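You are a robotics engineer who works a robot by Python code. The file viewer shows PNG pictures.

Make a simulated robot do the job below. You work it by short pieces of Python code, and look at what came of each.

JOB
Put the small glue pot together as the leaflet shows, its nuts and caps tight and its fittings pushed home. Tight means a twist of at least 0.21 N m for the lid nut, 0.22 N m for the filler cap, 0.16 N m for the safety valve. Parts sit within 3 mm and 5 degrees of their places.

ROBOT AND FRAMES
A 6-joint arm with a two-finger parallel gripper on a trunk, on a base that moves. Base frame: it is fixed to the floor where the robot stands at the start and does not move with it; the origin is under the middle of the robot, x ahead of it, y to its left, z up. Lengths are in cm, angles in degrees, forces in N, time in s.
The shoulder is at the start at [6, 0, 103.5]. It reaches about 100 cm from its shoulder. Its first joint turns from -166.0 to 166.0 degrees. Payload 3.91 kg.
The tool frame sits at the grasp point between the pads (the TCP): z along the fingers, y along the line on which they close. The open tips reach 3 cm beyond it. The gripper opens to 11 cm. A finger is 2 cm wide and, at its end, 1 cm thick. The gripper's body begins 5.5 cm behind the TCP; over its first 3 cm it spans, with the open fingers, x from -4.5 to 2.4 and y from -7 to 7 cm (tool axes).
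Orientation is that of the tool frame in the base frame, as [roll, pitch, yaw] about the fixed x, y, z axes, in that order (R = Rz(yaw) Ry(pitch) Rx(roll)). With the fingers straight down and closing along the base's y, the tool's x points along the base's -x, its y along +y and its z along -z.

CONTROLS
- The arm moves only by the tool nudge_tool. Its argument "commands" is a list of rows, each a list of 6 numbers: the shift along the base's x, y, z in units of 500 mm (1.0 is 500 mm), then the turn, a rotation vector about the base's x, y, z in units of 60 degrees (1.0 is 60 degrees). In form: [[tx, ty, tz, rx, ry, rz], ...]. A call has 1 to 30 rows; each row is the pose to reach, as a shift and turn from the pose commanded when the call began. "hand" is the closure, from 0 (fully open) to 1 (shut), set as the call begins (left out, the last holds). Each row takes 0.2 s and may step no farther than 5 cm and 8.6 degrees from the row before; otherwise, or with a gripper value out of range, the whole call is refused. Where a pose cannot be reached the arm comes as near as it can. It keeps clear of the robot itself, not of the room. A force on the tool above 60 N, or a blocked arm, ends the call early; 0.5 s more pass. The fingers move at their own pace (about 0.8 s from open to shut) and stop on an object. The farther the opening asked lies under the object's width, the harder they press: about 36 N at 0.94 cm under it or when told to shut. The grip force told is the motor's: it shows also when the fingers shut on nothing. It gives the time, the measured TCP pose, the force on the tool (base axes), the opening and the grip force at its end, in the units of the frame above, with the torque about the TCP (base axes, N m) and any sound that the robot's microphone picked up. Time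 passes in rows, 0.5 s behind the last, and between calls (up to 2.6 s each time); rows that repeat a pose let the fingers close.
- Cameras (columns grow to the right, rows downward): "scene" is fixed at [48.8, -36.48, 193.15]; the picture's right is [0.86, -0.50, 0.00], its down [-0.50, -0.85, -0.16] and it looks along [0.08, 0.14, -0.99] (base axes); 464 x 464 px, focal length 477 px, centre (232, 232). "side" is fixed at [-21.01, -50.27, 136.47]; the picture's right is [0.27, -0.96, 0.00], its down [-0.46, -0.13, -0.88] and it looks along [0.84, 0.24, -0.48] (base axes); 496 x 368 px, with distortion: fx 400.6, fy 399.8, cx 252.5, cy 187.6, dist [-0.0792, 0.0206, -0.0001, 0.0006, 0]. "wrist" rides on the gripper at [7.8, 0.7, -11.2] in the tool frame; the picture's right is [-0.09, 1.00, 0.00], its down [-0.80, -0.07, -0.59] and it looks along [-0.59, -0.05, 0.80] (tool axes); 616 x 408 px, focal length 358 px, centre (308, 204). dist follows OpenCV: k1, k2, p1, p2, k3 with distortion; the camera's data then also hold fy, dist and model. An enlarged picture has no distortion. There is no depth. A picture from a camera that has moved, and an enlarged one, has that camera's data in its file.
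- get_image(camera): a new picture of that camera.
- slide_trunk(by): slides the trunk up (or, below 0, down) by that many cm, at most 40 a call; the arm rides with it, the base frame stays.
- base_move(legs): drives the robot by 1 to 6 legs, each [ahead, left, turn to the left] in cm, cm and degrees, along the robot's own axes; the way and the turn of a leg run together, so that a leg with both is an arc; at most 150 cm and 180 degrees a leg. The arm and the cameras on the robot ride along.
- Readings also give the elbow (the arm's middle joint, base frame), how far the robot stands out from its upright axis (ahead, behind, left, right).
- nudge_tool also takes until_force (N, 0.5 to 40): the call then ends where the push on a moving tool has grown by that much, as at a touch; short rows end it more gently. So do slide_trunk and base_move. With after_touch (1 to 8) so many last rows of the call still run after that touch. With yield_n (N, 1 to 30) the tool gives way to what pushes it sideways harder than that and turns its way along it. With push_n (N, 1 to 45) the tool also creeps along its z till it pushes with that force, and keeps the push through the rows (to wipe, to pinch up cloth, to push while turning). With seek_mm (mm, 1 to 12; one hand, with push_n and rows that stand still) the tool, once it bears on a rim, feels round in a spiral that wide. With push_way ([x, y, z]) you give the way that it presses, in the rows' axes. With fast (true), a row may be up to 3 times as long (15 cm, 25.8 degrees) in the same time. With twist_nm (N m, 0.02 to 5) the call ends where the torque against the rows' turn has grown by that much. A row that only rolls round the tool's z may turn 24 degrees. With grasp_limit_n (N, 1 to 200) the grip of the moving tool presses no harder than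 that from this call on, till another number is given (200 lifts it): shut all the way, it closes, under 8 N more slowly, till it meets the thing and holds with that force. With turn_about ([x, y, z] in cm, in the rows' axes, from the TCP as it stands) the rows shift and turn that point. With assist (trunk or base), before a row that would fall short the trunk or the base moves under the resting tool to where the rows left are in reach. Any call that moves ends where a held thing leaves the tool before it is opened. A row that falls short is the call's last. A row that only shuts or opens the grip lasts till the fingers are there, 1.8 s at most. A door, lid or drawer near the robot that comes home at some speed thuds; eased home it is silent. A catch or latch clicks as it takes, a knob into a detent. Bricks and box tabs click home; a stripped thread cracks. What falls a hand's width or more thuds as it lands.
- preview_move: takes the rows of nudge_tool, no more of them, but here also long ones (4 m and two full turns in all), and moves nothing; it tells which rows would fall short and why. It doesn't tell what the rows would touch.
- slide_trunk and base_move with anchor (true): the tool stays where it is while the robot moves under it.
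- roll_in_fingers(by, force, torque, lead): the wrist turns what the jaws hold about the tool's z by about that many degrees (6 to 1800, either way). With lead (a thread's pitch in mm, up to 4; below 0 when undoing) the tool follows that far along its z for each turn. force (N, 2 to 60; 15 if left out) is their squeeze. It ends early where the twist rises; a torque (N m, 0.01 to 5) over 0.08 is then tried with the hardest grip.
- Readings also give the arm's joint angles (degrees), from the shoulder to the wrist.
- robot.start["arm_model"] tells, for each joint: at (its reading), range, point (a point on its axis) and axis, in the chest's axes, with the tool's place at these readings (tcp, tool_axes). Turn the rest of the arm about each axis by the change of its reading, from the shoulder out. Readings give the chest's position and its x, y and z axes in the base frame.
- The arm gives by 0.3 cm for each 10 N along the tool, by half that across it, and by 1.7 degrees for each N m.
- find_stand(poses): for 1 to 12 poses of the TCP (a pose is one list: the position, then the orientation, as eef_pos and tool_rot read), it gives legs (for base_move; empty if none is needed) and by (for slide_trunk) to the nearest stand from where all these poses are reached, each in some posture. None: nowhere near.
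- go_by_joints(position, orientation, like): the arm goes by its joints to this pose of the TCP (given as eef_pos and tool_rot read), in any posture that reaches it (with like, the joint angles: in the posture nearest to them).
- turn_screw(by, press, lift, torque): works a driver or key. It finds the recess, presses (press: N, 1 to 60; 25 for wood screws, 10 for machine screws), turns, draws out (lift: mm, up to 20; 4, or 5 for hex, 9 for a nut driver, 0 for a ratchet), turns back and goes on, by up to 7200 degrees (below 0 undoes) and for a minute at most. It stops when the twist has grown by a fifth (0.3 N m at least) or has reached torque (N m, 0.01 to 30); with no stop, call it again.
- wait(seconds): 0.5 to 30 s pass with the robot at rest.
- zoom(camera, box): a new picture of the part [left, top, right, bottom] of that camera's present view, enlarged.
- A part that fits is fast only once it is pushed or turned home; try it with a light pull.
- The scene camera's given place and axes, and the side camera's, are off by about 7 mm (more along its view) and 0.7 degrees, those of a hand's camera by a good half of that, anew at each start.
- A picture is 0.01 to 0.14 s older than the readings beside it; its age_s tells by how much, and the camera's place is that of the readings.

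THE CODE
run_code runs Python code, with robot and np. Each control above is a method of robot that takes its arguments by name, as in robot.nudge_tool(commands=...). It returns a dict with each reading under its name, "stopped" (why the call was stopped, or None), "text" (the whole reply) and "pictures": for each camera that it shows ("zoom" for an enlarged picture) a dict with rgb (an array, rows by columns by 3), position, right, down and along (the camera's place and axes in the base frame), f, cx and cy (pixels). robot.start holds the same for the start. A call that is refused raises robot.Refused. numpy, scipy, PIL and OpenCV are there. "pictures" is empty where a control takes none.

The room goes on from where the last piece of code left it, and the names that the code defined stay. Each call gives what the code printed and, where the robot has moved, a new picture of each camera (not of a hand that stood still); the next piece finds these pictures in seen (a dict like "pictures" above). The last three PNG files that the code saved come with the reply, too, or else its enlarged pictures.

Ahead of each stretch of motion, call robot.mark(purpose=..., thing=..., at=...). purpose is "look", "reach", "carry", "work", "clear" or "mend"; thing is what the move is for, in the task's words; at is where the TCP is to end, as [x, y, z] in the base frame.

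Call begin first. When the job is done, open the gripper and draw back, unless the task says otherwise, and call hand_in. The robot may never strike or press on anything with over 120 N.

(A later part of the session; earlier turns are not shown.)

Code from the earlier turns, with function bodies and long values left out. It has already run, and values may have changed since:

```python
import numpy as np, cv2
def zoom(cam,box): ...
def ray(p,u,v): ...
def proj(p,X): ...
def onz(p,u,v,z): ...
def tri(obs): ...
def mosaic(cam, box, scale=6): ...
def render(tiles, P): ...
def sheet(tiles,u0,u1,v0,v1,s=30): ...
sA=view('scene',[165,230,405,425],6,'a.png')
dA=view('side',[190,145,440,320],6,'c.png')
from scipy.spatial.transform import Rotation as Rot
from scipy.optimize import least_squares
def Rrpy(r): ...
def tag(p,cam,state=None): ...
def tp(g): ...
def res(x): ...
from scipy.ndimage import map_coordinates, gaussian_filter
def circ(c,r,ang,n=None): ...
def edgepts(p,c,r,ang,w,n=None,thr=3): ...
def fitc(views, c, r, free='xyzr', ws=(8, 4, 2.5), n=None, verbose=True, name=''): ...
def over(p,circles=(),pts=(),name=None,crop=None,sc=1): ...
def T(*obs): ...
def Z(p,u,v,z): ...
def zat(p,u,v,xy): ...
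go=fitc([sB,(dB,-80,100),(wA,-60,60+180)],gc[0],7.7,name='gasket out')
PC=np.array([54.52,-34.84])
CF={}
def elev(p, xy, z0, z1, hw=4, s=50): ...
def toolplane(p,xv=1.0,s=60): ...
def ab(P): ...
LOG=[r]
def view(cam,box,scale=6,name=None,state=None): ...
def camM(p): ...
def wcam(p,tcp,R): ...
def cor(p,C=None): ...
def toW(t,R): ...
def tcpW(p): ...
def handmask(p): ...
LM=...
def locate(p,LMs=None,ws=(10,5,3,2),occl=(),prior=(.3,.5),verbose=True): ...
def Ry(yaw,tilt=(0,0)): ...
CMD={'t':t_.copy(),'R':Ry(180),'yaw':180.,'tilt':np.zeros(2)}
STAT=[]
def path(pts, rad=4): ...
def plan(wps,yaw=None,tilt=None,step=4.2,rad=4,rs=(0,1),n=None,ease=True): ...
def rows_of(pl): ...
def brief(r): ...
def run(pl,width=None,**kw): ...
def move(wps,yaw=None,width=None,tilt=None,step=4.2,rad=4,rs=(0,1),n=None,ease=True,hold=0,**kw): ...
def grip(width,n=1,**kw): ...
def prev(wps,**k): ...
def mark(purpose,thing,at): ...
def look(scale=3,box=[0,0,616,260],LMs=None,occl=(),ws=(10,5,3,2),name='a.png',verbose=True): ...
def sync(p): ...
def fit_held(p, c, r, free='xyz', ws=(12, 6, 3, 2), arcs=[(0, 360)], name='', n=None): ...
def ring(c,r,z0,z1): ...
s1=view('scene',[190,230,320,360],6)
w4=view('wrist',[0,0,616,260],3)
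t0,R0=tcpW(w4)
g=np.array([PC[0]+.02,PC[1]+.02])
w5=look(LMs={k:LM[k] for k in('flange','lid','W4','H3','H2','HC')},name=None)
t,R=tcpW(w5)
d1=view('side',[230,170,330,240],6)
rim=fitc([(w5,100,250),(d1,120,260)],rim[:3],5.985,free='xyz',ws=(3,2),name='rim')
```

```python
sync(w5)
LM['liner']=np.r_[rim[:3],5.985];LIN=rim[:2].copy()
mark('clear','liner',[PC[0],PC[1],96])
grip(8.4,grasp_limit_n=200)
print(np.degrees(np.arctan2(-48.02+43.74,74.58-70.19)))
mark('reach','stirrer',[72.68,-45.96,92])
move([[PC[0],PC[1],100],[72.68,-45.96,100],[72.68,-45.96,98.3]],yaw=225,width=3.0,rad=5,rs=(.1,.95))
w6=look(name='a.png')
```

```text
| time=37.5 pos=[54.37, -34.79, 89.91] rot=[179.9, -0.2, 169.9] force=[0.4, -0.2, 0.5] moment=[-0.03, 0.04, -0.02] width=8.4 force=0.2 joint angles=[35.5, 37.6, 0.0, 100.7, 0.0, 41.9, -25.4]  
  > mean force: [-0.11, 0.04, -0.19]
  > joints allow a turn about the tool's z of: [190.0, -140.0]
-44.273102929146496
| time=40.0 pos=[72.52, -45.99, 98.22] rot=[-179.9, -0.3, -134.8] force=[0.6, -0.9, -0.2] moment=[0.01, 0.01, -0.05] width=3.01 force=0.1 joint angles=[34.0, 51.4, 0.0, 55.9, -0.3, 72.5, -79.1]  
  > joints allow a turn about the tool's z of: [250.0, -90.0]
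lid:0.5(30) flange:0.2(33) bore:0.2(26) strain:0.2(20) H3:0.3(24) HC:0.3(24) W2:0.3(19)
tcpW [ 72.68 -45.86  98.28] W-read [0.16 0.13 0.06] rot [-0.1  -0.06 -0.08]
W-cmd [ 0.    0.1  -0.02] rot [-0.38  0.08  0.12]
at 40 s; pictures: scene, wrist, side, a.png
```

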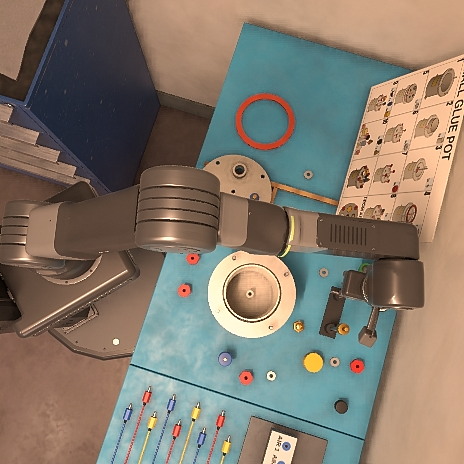

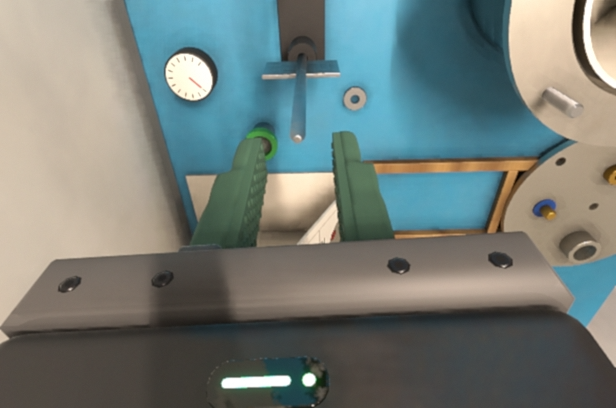

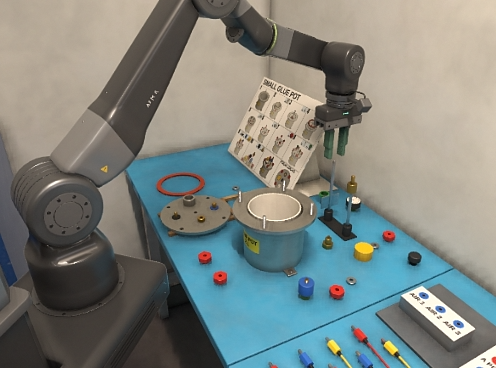

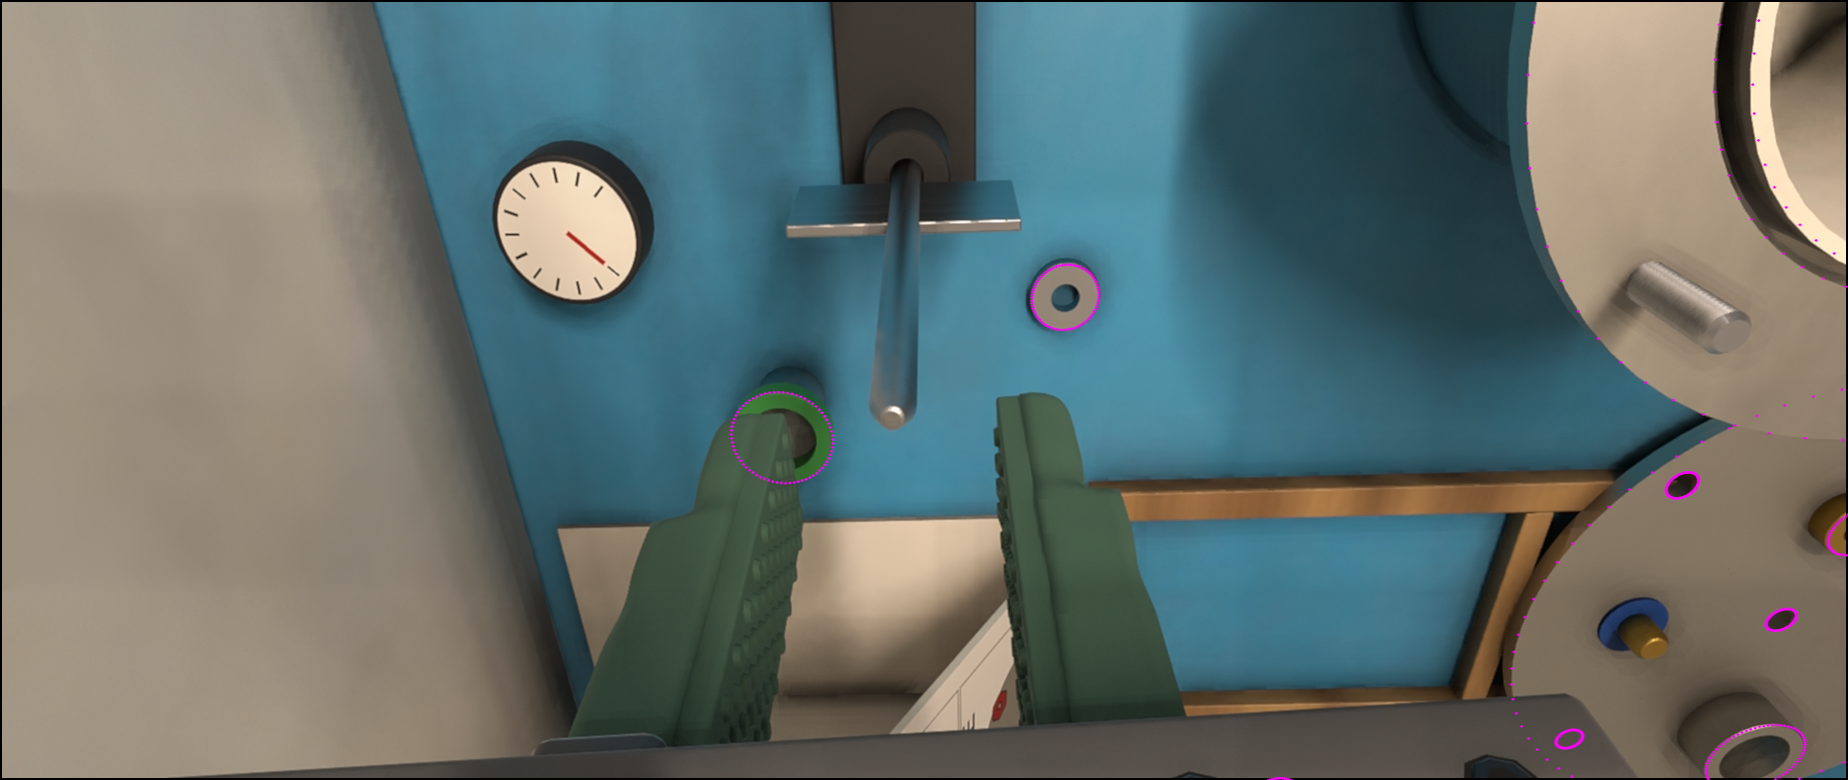

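```python
top=T((w6,892,418),(sA,1151,382),(dA,867,93));print(top)
sock=fitc([w6,(dA,60,300)],[72.6,-45.94,79.3],1.2,ws=(3,2),name='socket')
b1=Z(w6,787,233,84.0);b2=Z(w6,1021,225,84.0);print(b1,b2,(b1+b2)/2,np.degrees(np.arctan2(*(b1-b2)[1::-1])))
CF['gauge']=fitc([w6,sA,dA],[80.04,-52.25,79.33],1.95,ws=(3,2),name='gauge dial');print(T((w6,568,234),(sA,1297,437),(dA,986,330)))
print('needle',np.degrees(np.arctan2(*(Z(w6,619,275,79.33)-Z(w6,568,234,79.33))[1::-1])))
print('wall/edge',ab(Z(w6,378,0,76)),ab(Z(w6,572,715,76)))
d2=view('side',[280,40,400,245],6)
def line_tool(p,pts):
    return [proj(cor(p),P) for P in pts]
t,R=tcpW(w6)
over(d2,pts=[t+R@[0,1.5,3],t+R@[0,-1.5,3],top[0],np.r_[sock[:3]],(b1+b2)/2],name='a.png')
view('scene',[320,240,440,360],6,'b.png');
```

```text
(array([ 72.7 , -45.97,  93.93]), [np.float64(0.030568301829689545), np.float64(0.0215806032671303), np.float64(0.038164116810467)])
socket [72.67, -45.969, 79.16, 1.162] med 0.29 inl 0.93 n 110
[ 74.54 -48.05  84.  ] [ 70.8  -43.97  84.  ] [ 72.67 -46.01  84.  ] -47.53477774494762
gauge dial [80.051, -52.257, 79.279, 1.905] med 0.23 inl 1.00 n 344
(array([ 80.04, -52.24,  79.33]), [np.float64(0.02043384364587864), np.float64(0.021867982293804832), np.float64(0.03553374579413844)])
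needle 87.32261271679593
wall/edge [19.05 97.31 76.  ] [45.4  97.79 76.  ]
at 40 s; pictures: a.png, b.png
```

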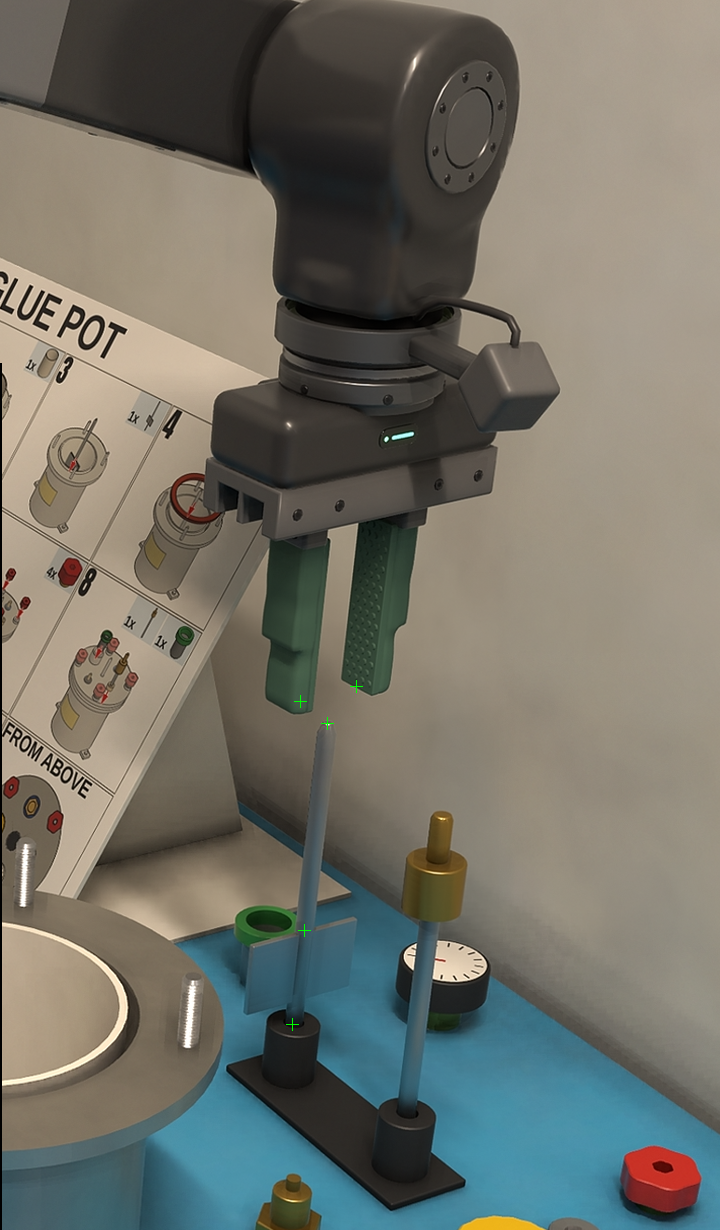

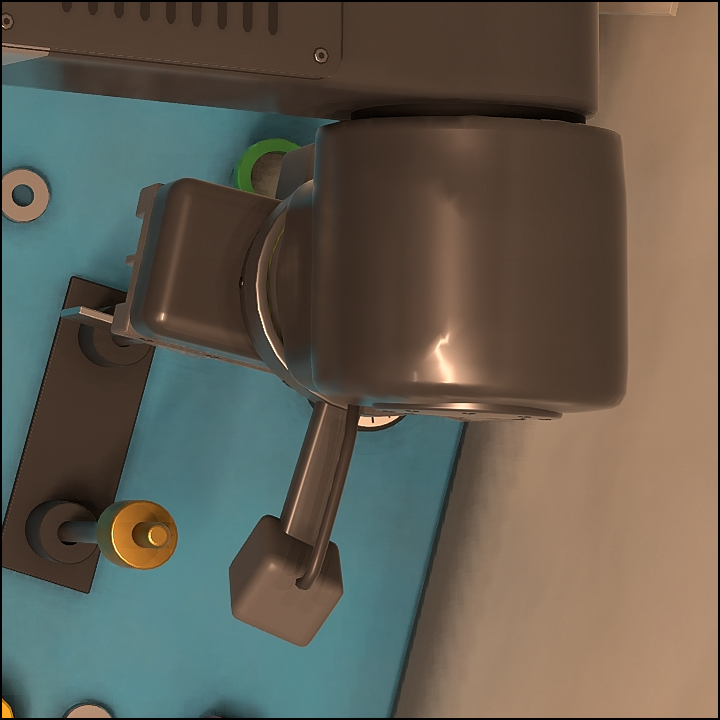

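```python
sync(w6);LM['gauge']=CF['gauge']
SP=np.array([72.68,-45.98])
move([[SP[0],SP[1],92]],yaw=222.5,step=2.5)
grip(0)
w7=look(name=None,LMs={k:LM[k] for k in('flange','bore','gauge','W2','H3','HC')})
```

```text
| time=41.3 pos=[72.74, -46.04, 91.74] rot=[179.8, -0.2, -137.4] force=[0.8, 0.6, 0.5] moment=[0.02, 0.03, -0.01] width=3.01 force=0.0 joint angles=[34.0, 55.9, 0.0, 58.1, -0.2, 66.0, -76.5]  
  > joints allow a turn about the tool's z of: [250.0, -90.0]
| time=42.1 pos=[72.75, -46.09, 91.74] rot=[179.8, -0.2, -137.4] force=[-0.9, 0.4, 0.1] moment=[-0.01, -0.01, -0.02] width=0.67 force=36.1 joint angles=[34.1, 56.0, 0.0, 58.0, -0.2, 66.2, -76.6]  
  > mean force: [0.13, 0.05, -0.2]
  > joints allow a turn about the tool's z of: [250.0, -90.0]
flange:0.2(19) gauge:0.0(47) W2:0.3(21) H3:0.2(14)
tcpW [ 72.83 -46.    92.01] W-read [0.08 0.09 0.27] rot [-0.1   0.12 -0.05]
W-cmd [ 0.15 -0.02  0.01] rot [-0.09  0.41  0.05]
at 42 s; pictures: scene, wrist, side, 315_zoom.png, 316_zoom.png, 317_zoom.png
```

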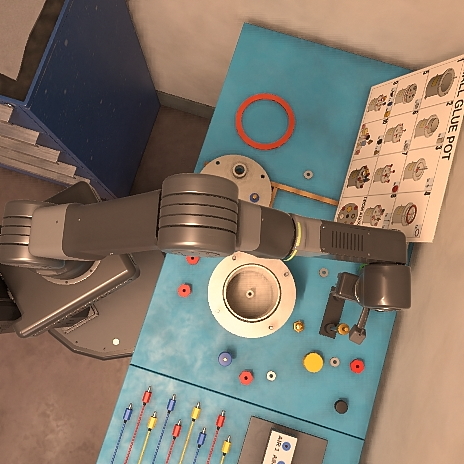

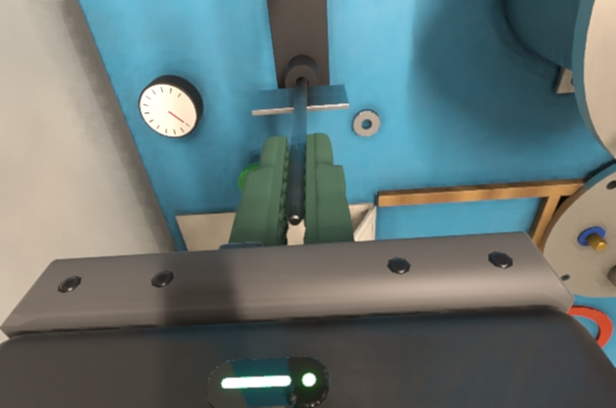

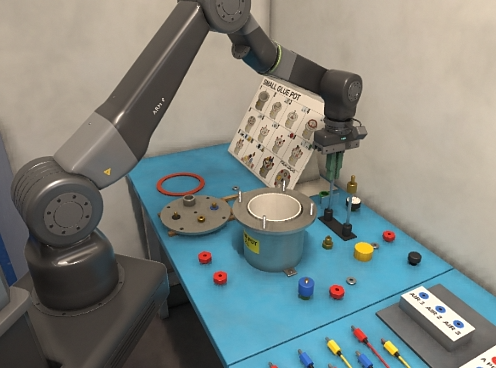

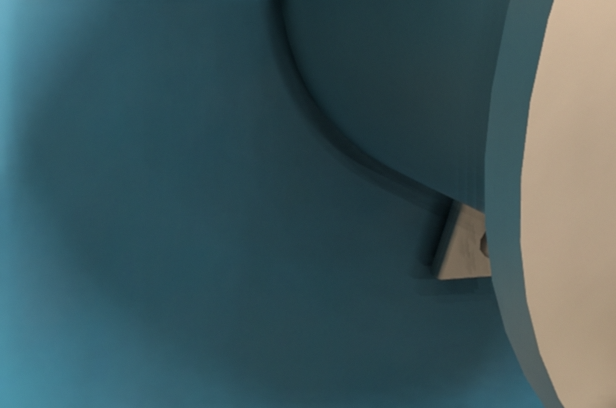

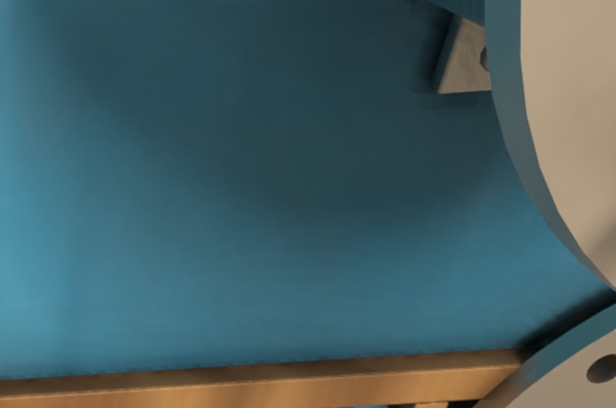

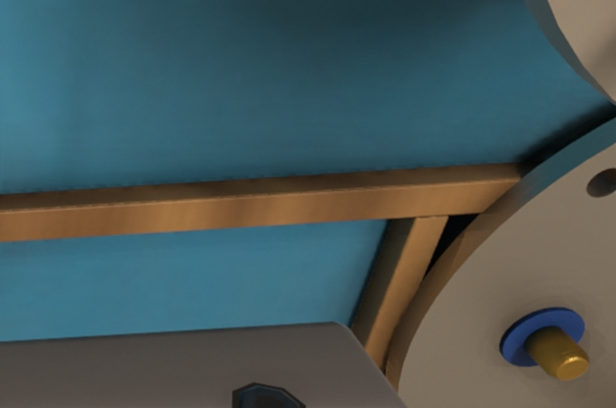

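```python
mark('carry','stirrer',[LIN[0],LIN[1],92.6])
pl=plan([[SP[0],SP[1],110.5],[LIN[0],LIN[1],110.5],[LIN[0],LIN[1],107]],yaw=132,rad=6,rs=(.15,.95),step=3.5);print(len(pl))
run(pl)
LM.pop('strain');LM['strain']=CF['strain']
w8=look(name='a.png')
d3=view('side',[235,110,325,215],6,'b.png')
w8z=view('wrist',[250,30,353,98],6,'c.png');w8z['pose']=w8['pose']
```

```text
17
| time=45.9 pos=[54.24, -34.97, 106.85] rot=[-179.9, 0.1, 132.3] force=[-0.8, 0.7, -1.5] moment=[0.0, 0.02, -0.02] width=0.67 force=35.9 joint angles=[35.5, 21.1, 0.0, 90.8, -0.1, 68.0, 12.2]  
  > joints allow a turn about the tool's z of: [160.0, -180.0]
flange:0.3(71) bore:0.2(92) W1:0.2(12) W2:0.2(19) W4:0.2(26) liner:0.7(28) strain:0.1(38)
tcpW [ 54.46 -34.7  106.92] W-read [0.22 0.27 0.07] rot [ 0.02  0.04 -0.05]
W-cmd [-0.02  0.1  -0.08] rot [-0.12  0.04  0.25]
at 46 s; pictures: scene, wrist, side, a.png, b.png, c.png
```

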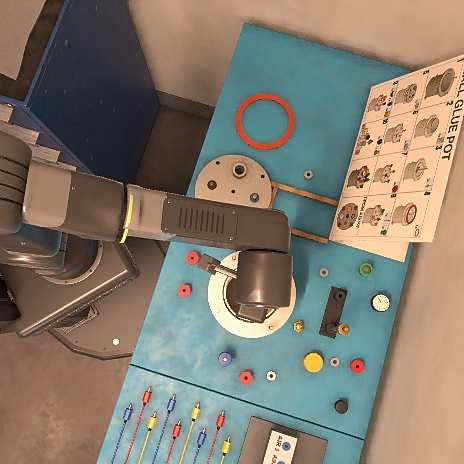

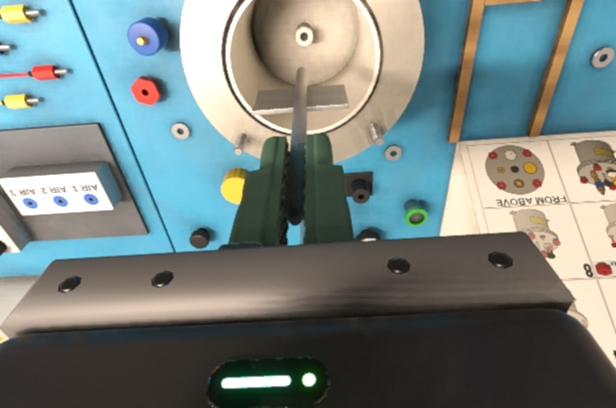

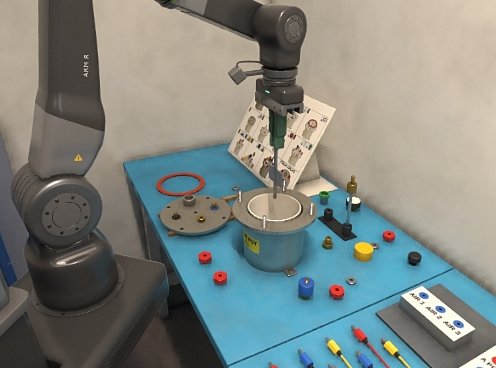

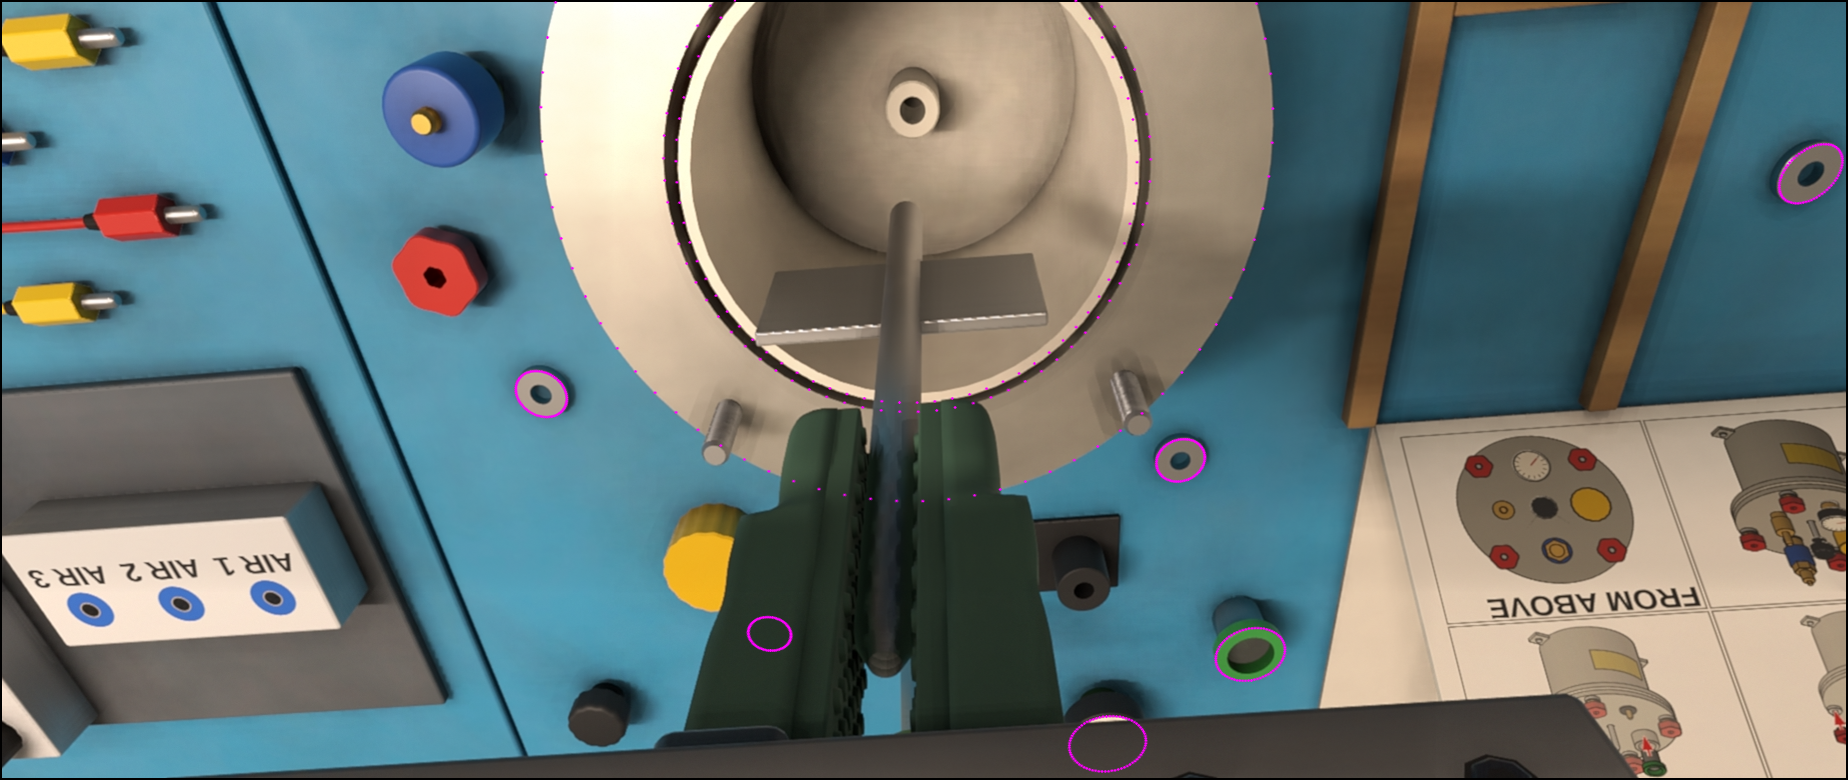

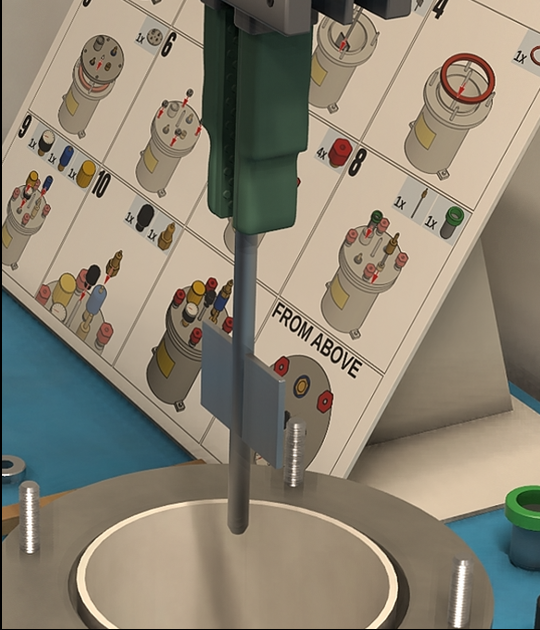

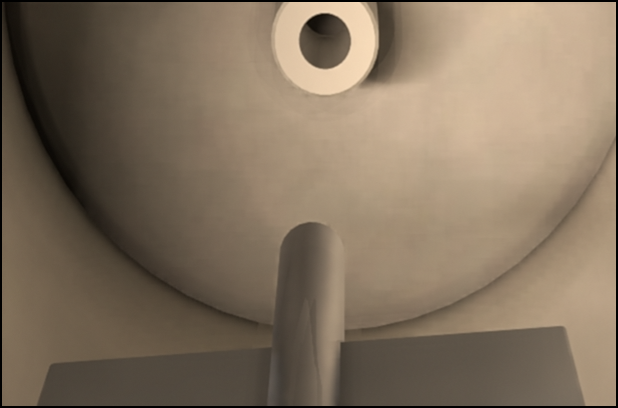

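```python
def edge_at(p,uv,nn,w,thr=2):
    if 'sm' not in p: p['sm']=gaussian_filter(p['rgb'].astype(np.float32),(1,1,0))
    s=np.arange(-w,w+.01,.25);P=uv[:,None]+s[None,:,None]*nn[:,None]
    I=np.stack([map_coordinates(p['sm'][...,k],[P[...,1]-.5,P[...,0]-.5],order=1,mode='nearest') for k in range(3)],-1)
    G=gaussian_filter(np.linalg.norm(I[:,4:]-I[:,:-4],axis=-1),(0,1.5));j=G.argmax(1);h,ww=p['rgb'].shape[:2]
    ok=(G.max(1)>thr)&(j>0)&(j<G.shape[1]-1)&(uv[:,0]>w+3)&(uv[:,0]<ww-w-3)&(uv[:,1]>w+3)&(uv[:,1]<h-w-3)
    return uv+s[j+2][:,None]*nn,ok
def sil(q,v,z0,zs,sides=(1,-1)):
    # v: x,y at z0, slopes, r
    A=np.c_[v[0]+v[2]*(zs-z0),v[1]+v[3]*(zs-z0),zs];ax=np.array([v[2],v[3],1.]);ax/=np.linalg.norm(ax)
    d=A[0]-q['position'];d=d-(d@ax)*ax;D=np.linalg.norm(d);d/=D;n=np.cross(d,ax);k=v[4]/D
    return np.vstack([A+v[4]*(s*n*np.sqrt(1-k*k)-d*k) for s in sides]),ax
def fitcyl(views,xy,z0,r,slope=(0,0),free=(0,1,2,3,4),ws=(8,4,2.5),name=''):
    v=np.r_[xy[:2],slope,r].astype(float);free=list(free)
    for w in ws:
        E=[]
        for V in views:
            p,za,zb=V[:3];sides=V[3] if len(V)>3 else (1,-1)
            q=cor(p);zs=np.linspace(za,zb,25);P,ax=sil(q,v,z0,zs,sides);uv=proj(q,P);t=proj(q,P+ax*.01)-uv;t/=np.linalg.norm(t,axis=1)[:,None];nn=np.c_[t[:,1],-t[:,0]]
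            e,ok=edge_at(p,uv,nn,w);E.append((q,zs,sides,e,nn,ok))
        def f(x):
            u=v.copy();u[free]=x
            return np.concatenate([(((proj(q,sil(q,u,z0,zs,sd)[0])-e)*nn).sum(1))[ok] for q,zs,sd,e,nn,ok in E])
        s=least_squares(f,v[free],loss='cauchy',f_scale=max(.6,w/4));v[free]=s.x
    print(name,np.round(v,3).tolist(),'med %.2f inl %.2f n %d'%(np.median(np.abs(s.fun)),np.mean(np.abs(s.fun)<1),len(s.fun)))
    return v
def totool(p,P): t,R=tcpW(p);return R.T@(np.asarray(P)-t)
t,R=tcpW(w8)
v=fitcyl([(w8z,91.8,95),(w8,91.8,95),(w8,99.5,102),(d3,91.8,94.5),(d3,99.8,103)],t[:2],91.2,.39,name='shaft')
zt=zat(d3,237.5,531,v);print('tip z',zt)
TIP=totool(w8,[v[0],v[1],zt]);print('tip in tool',TIP,'axis',R.T@np.array([v[2],v[3],1]))
boss=fitc([w8,w8z],[LIN[0],LIN[1],79.6],.885,free='xy',ws=(6,3,2),name='boss')
bh=fitc([w8,w8z],boss[:3],.44,free='xyr',ws=(3,2),name='hole')
lr=fitc([w8,(d3,-90,90)],LM['liner'][:3],5.985,free='xyz',ws=(3,2),name='rim')
over(w8z,[boss,bh,np.r_[v[:2],zt+.3,.39],np.r_[v[:2],zt,.2]],name='a.png');
```

```text
shaft [54.45, -34.732, -0.004, 0.006, 0.393] med 0.20 inl 0.97 n 239
tip z 91.3376484401099
tip in tool [-0.    0.   15.58] axis [ 0.01 -0.   -1.  ]
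boss [54.518, -34.744, 79.6, 0.885] med 0.26 inl 0.91 n 163
hole [54.536, -34.792, 79.6, 0.429] med 0.14 inl 1.00 n 240
rim [54.52, -34.776, 89.296, 5.985] med 0.33 inl 0.99 n 145
at 46 s; pictures: a.png
```

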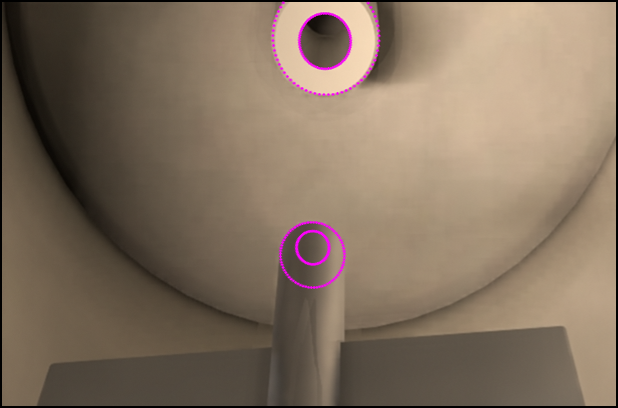

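```python
sync(w8);LIN=np.array([54.525,-34.78]);LM['liner']=np.r_[LIN,89.295,5.985]
move([[54.60,-34.84,95.8]],tilt=(.3,.2),step=3)
LM['bosshole']=np.r_[54.53,-34.785,79.6,.43]
w9=look(LMs={k:LM[k] for k in('flange','bore','liner','W1','W2','W4')},name='a.png')
t,R=tcpW(w9);print('tip',t+R@TIP)
w9z=view('wrist',[250,30,353,98],6);w9z['pose']=w9['pose']
bh=fitc([(w9z,40,230)],[54.53,-34.785,79.6],.43,free='xy',ws=(4,2),name='hole')
over(w9z,[bh,np.r_[t+R@(TIP-[0,0,.3]),.39]],name='b.png',sc=1.5);
```

```text
| time=47.8 pos=[54.58, -35.12, 95.81] rot=[-179.8, -0.6, 131.9] force=[-0.5, 0.6, -1.0] moment=[-0.03, 0.01, 0.02] width=0.67 force=36.2 joint angles=[35.6, 31.2, 0.0, 97.8, -0.2, 51.5, 12.7]  
  > joints allow a turn about the tool's z of: [160.0, -180.0]
flange:0.3(72) bore:0.2(91) liner:0.2(99) W2:0.2(9) W4:0.4(19)
tcpW [ 54.63 -34.89  95.91] W-read [0.05 0.23 0.1 ] rot [ 0.02  0.02 -0.12]
W-cmd [ 0.03 -0.05  0.11] rot [ 0.03  0.37 -0.22]
tip [ 54.48 -34.8   80.33]
hole [54.536, -34.784, 79.6, 0.43] med 0.20 inl 1.00 n 60
at 48 s; pictures: scene, wrist, side, a.png, b.png
```

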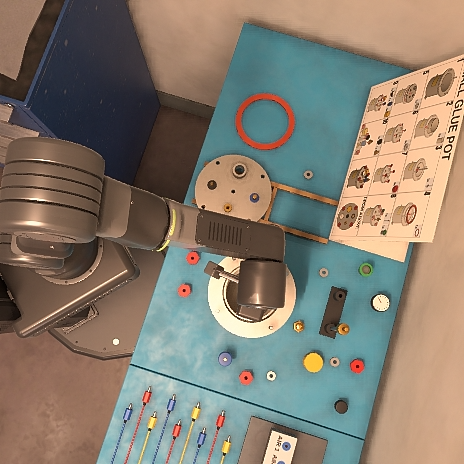

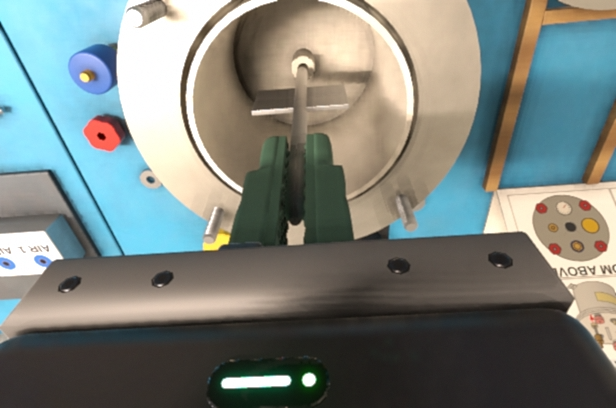

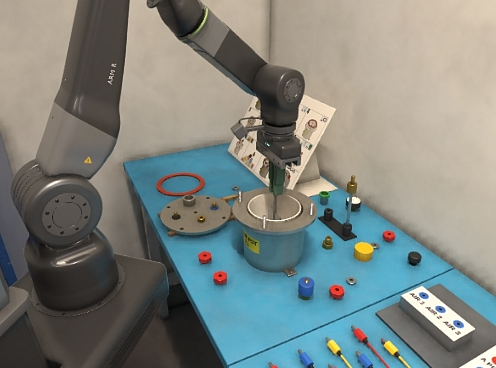

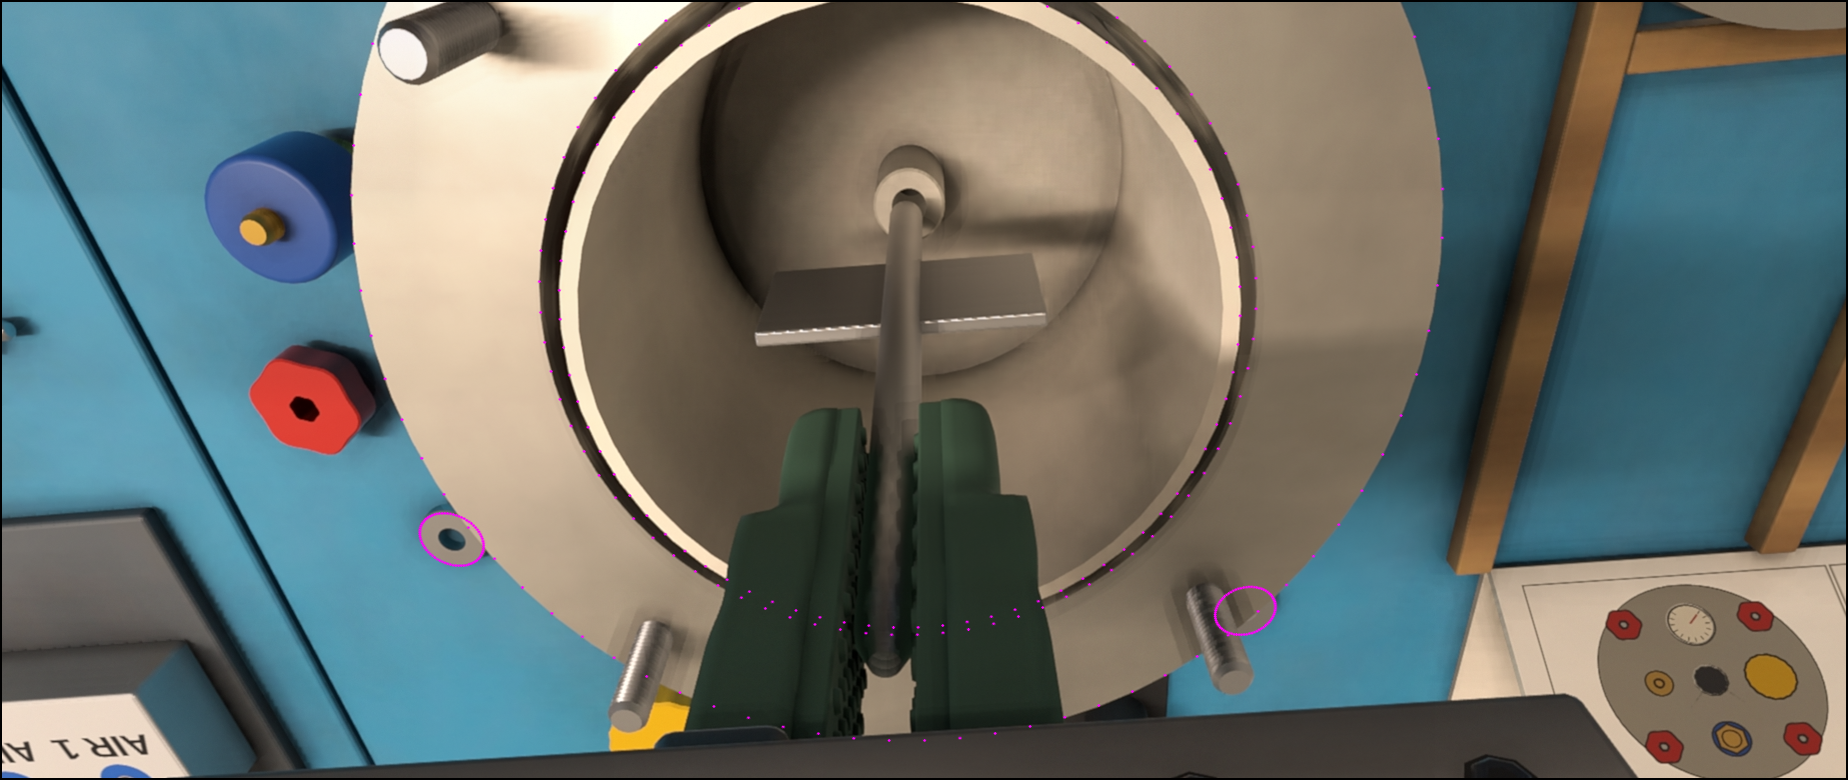

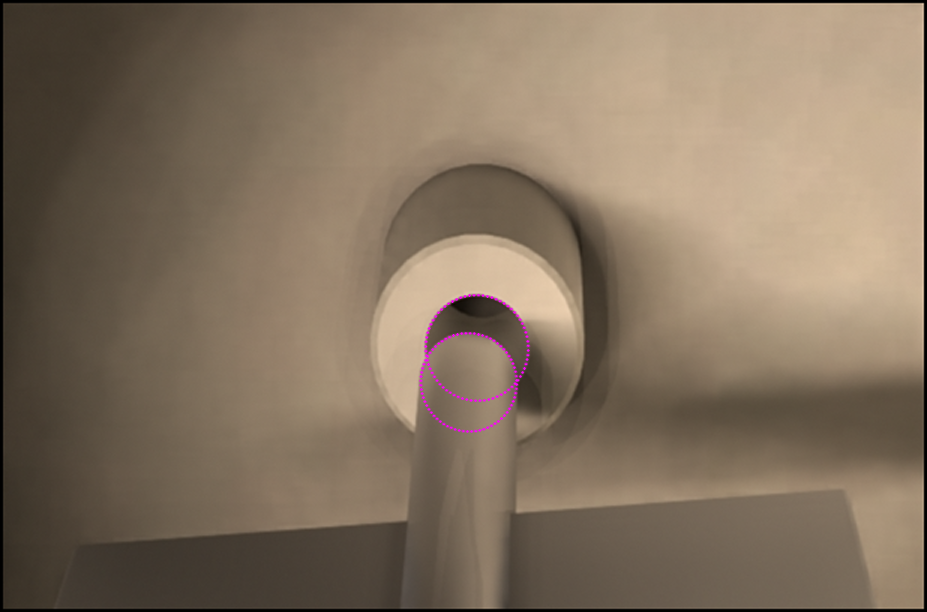

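```python
sync(w9)
g=CMD['t'][:2]+[.04,.01]
move([[g[0],g[1],95.4],[g[0],g[1],92.1]],n=12,rad=.1,ease=False,until_force=5)
w10=look(LMs={k:LM[k] for k in('flange','bore','liner','W4')},name='a.png')
t,R=tcpW(w10);print('tip',t+R@TIP)
```

```text
| time=50.8 pos=[54.64, -35.18, 92.39] rot=[-179.8, -0.6, 131.9] force=[0.7, -0.2, -0.2] moment=[0.02, -0.03, 0.02] width=0.67 force=36.3 joint angles=[35.6, 34.9, 0.0, 99.2, -0.1, 46.5, 12.7] STOP: stopped in row 12: the force on the tool changed by as much as was asked; the commanded pose now lies on the row's line, as far along as the tool got
  > joints allow a turn about the tool's z of: [160.0, -180.0]
  > stopped in row 12: the force on the tool changed by as much as was asked; the commanded pose now lies on the row's line, as far along as the tool got
flange:0.2(60) bore:0.4(58) liner:0.4(105)
tcpW [ 54.67 -34.9   92.59] W-read [0.03 0.28 0.2 ] rot [-0.25 -0.11  0.01]
W-cmd [-0.07  0.18  0.1 ] rot [-0.24  0.24 -0.09]
tip [ 54.56 -34.88  77.01]
at 51 s; pictures: scene, wrist, side, a.png
```

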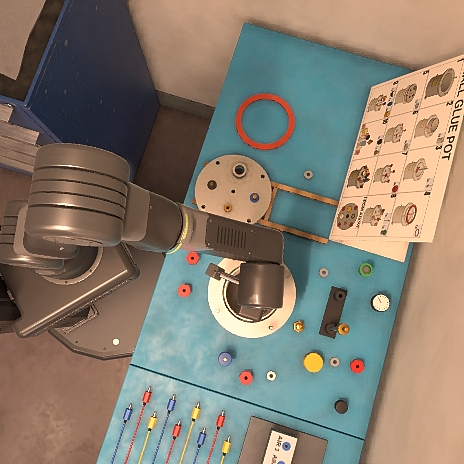

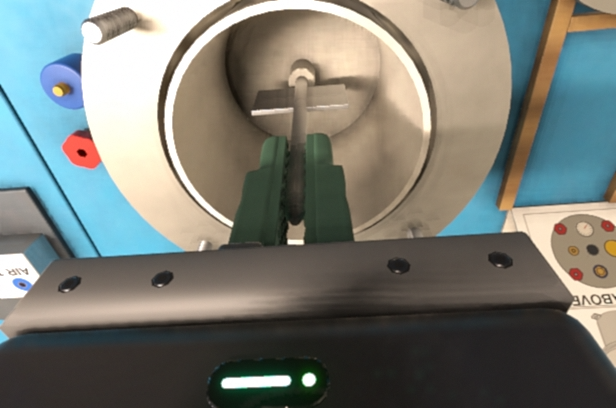

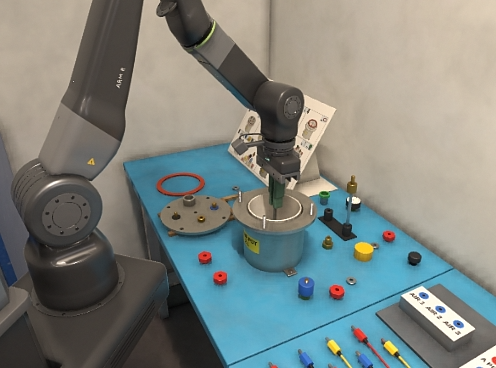

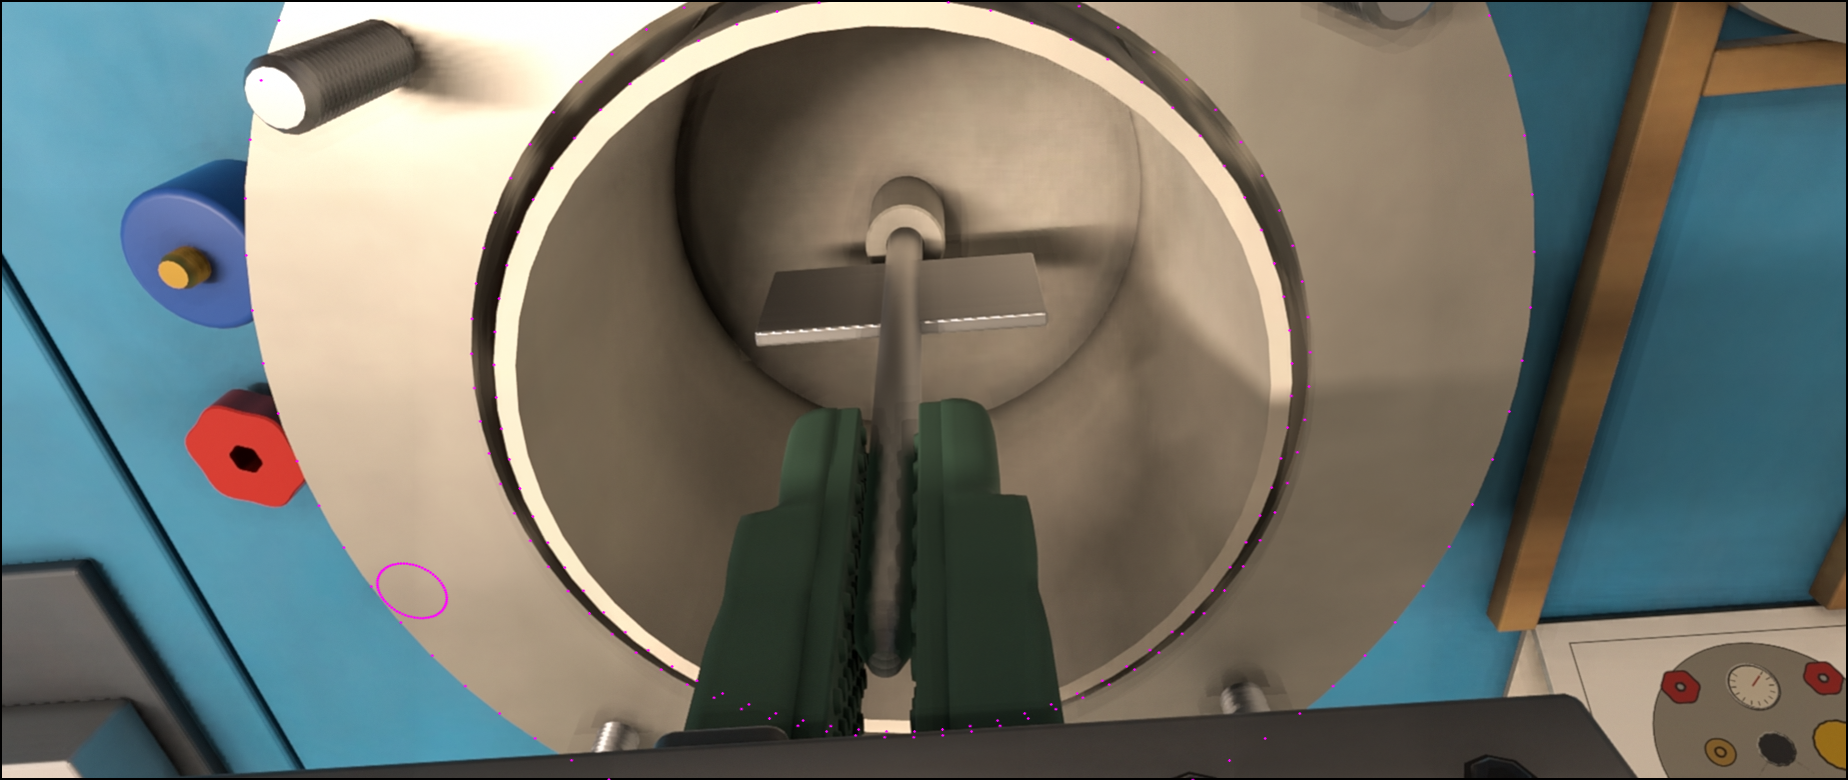

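```python
sync(w10)
mark('clear','stirrer',[54.6,-34.9,99])
grip(3.0)
G=go[:2].copy()
mark('reach','gasket',[G[0],G[1],79.15])
move([[54.6,-34.88,102.5],[G[0],G[1],93],[G[0],G[1],81.5]],tilt=(0,0),rad=4.5,width=9.0)
LM.pop('bosshole')
w11=look(LMs={k:LM[k] for k in('gasket','lid','H1','H2','HC','neck','W1')})
```

```text
| time=51.6 pos=[54.66, -35.17, 92.36] rot=[-179.8, -0.6, 131.9] force=[-1.0, -0.8, 0.1] moment=[0.0, -0.01, 0.02] width=3.03 force=0.1 joint angles=[35.6, 35.0, 0.0, 99.1, -0.1, 46.5, 12.7]  
  > mean force: [0.08, -0.07, 0.05]
  > joints allow a turn about the tool's z of: [160.0, -180.0]
| time=56.2 pos=[80.42, 0.62, 81.46] rot=[-179.8, -0.3, 131.8] force=[0.1, 0.3, 0.8] moment=[0.0, 0.0, 0.0] width=9.05 force=0.1 joint angles=[-12.1, 58.3, 0.0, 75.0, 0.3, 46.9, 60.0]  
  > joints allow a turn about the tool's z of: [110.0, -230.0]
gasket:0.2(65) lid:1.8(18) H2:0.1(24)
tcpW [80.51  0.8  81.54] W-read [0.09 0.18 0.08] rot [ 0.19 -0.14  0.11]
W-cmd [-0.1  -0.18  0.04] rot [ 0.28  0.21 -0.09]
at 56 s; pictures: scene, wrist, side, a.png
```

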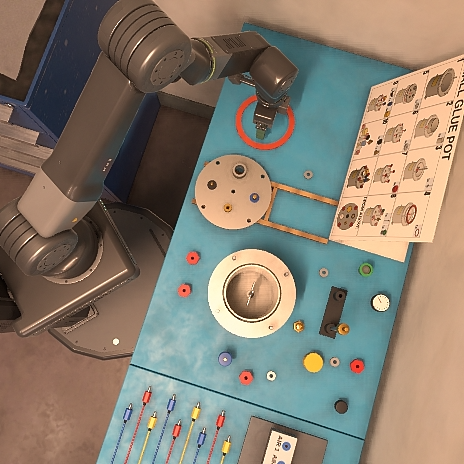

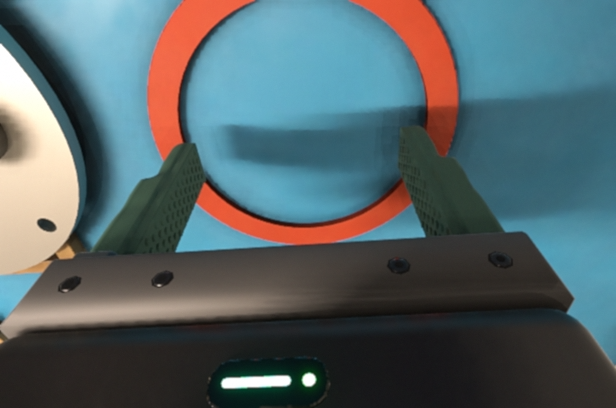

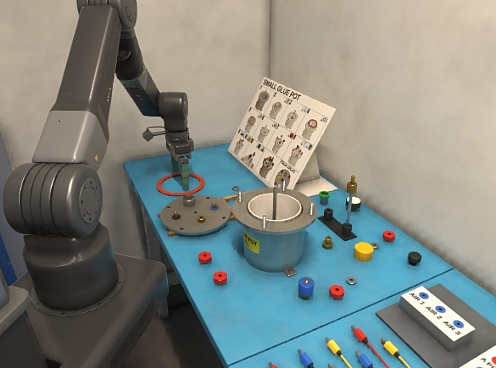

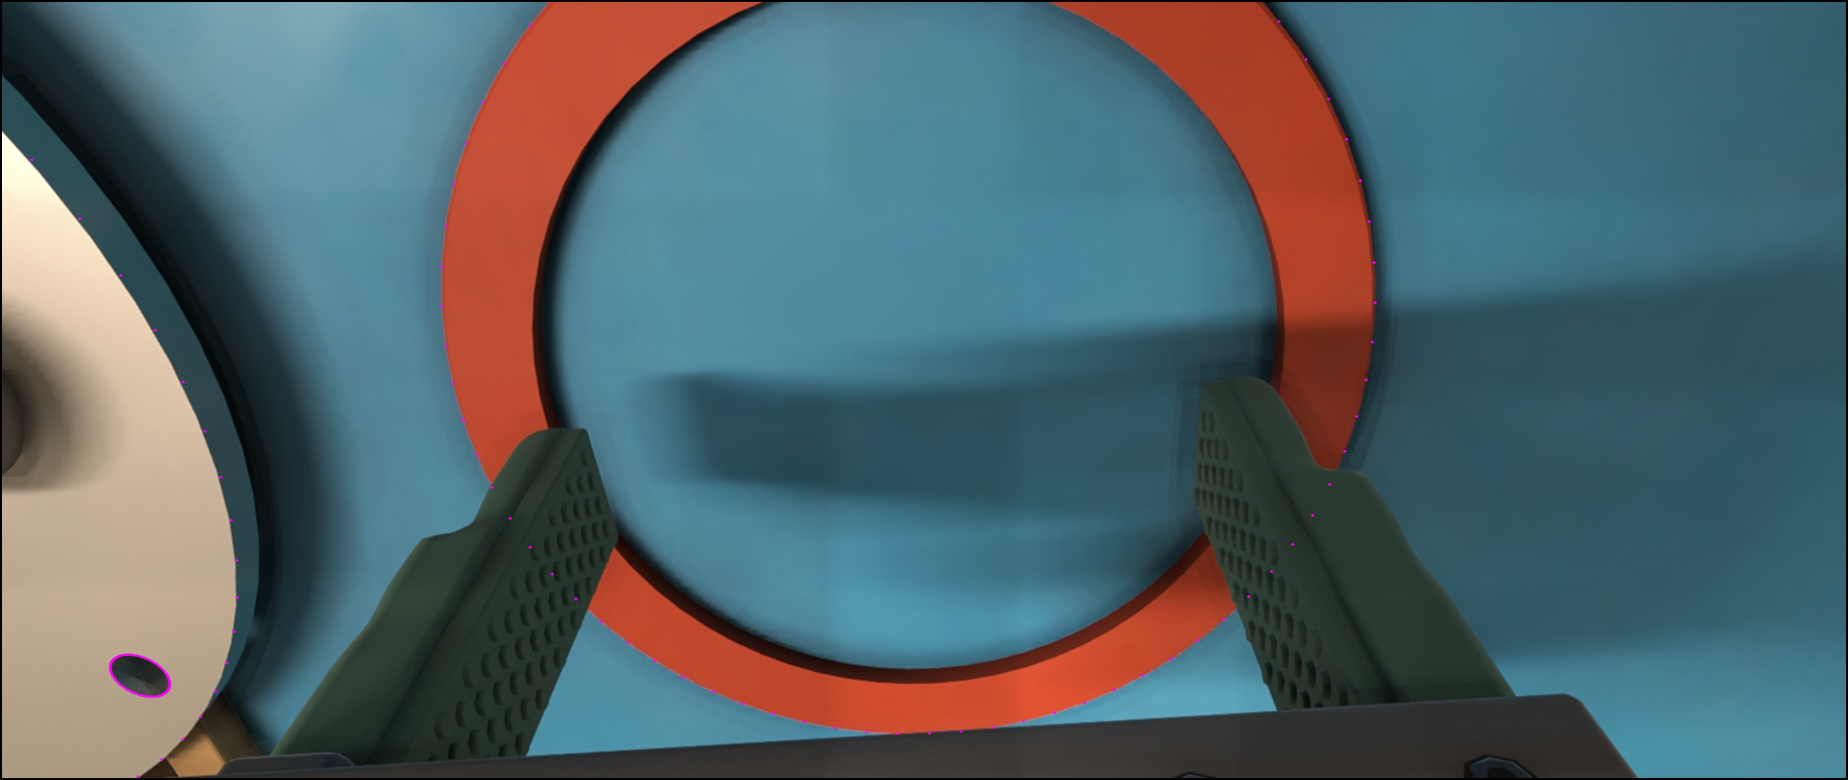

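```python
gi=fitc([(w11,-90,-10)],go[:3],6.15,free='r',ws=(5,2),name='gasket in')
gb=fitc([(w11,-90,-10)],[go[0],go[1],76.03],gi[3],free='z',ws=(5,2),name='gasket bottom')
s2=view('scene',[205,245,305,345],6);d4=view('side',[230,165,330,240],6)
v=fitcyl([(d4,89.5,93.5),(s2,86,93)],LIN,94.6,.393,name='shaft',ws=(10,5,2.5))
lr=fitc([s2,(d4,-90,90)],LM['liner'][:3],5.985,free='xyz',ws=(3,2),name='rim')
over(s2,[lr],pts=[[v[0],v[1],94.6]],name='a.png',sc=1.5);over(d4,[lr],pts=[[v[0],v[1],94.6]],name='b.png',sc=1.5);
```

```text
gasket in [80.617, 0.975, 76.488, 6.194] med 0.22 inl 1.00 n 26
gasket bottom [80.617, 0.975, 76.016, 6.194] med 0.17 inl 1.00 n 26
shaft [58.465, -33.993, -0.065, -0.016, 0.414] med 0.06 inl 1.00 n 37
rim [54.545, -34.824, 89.285, 5.985] med 0.03 inl 1.00 n 178
at 56 s; pictures: a.png, b.png
```

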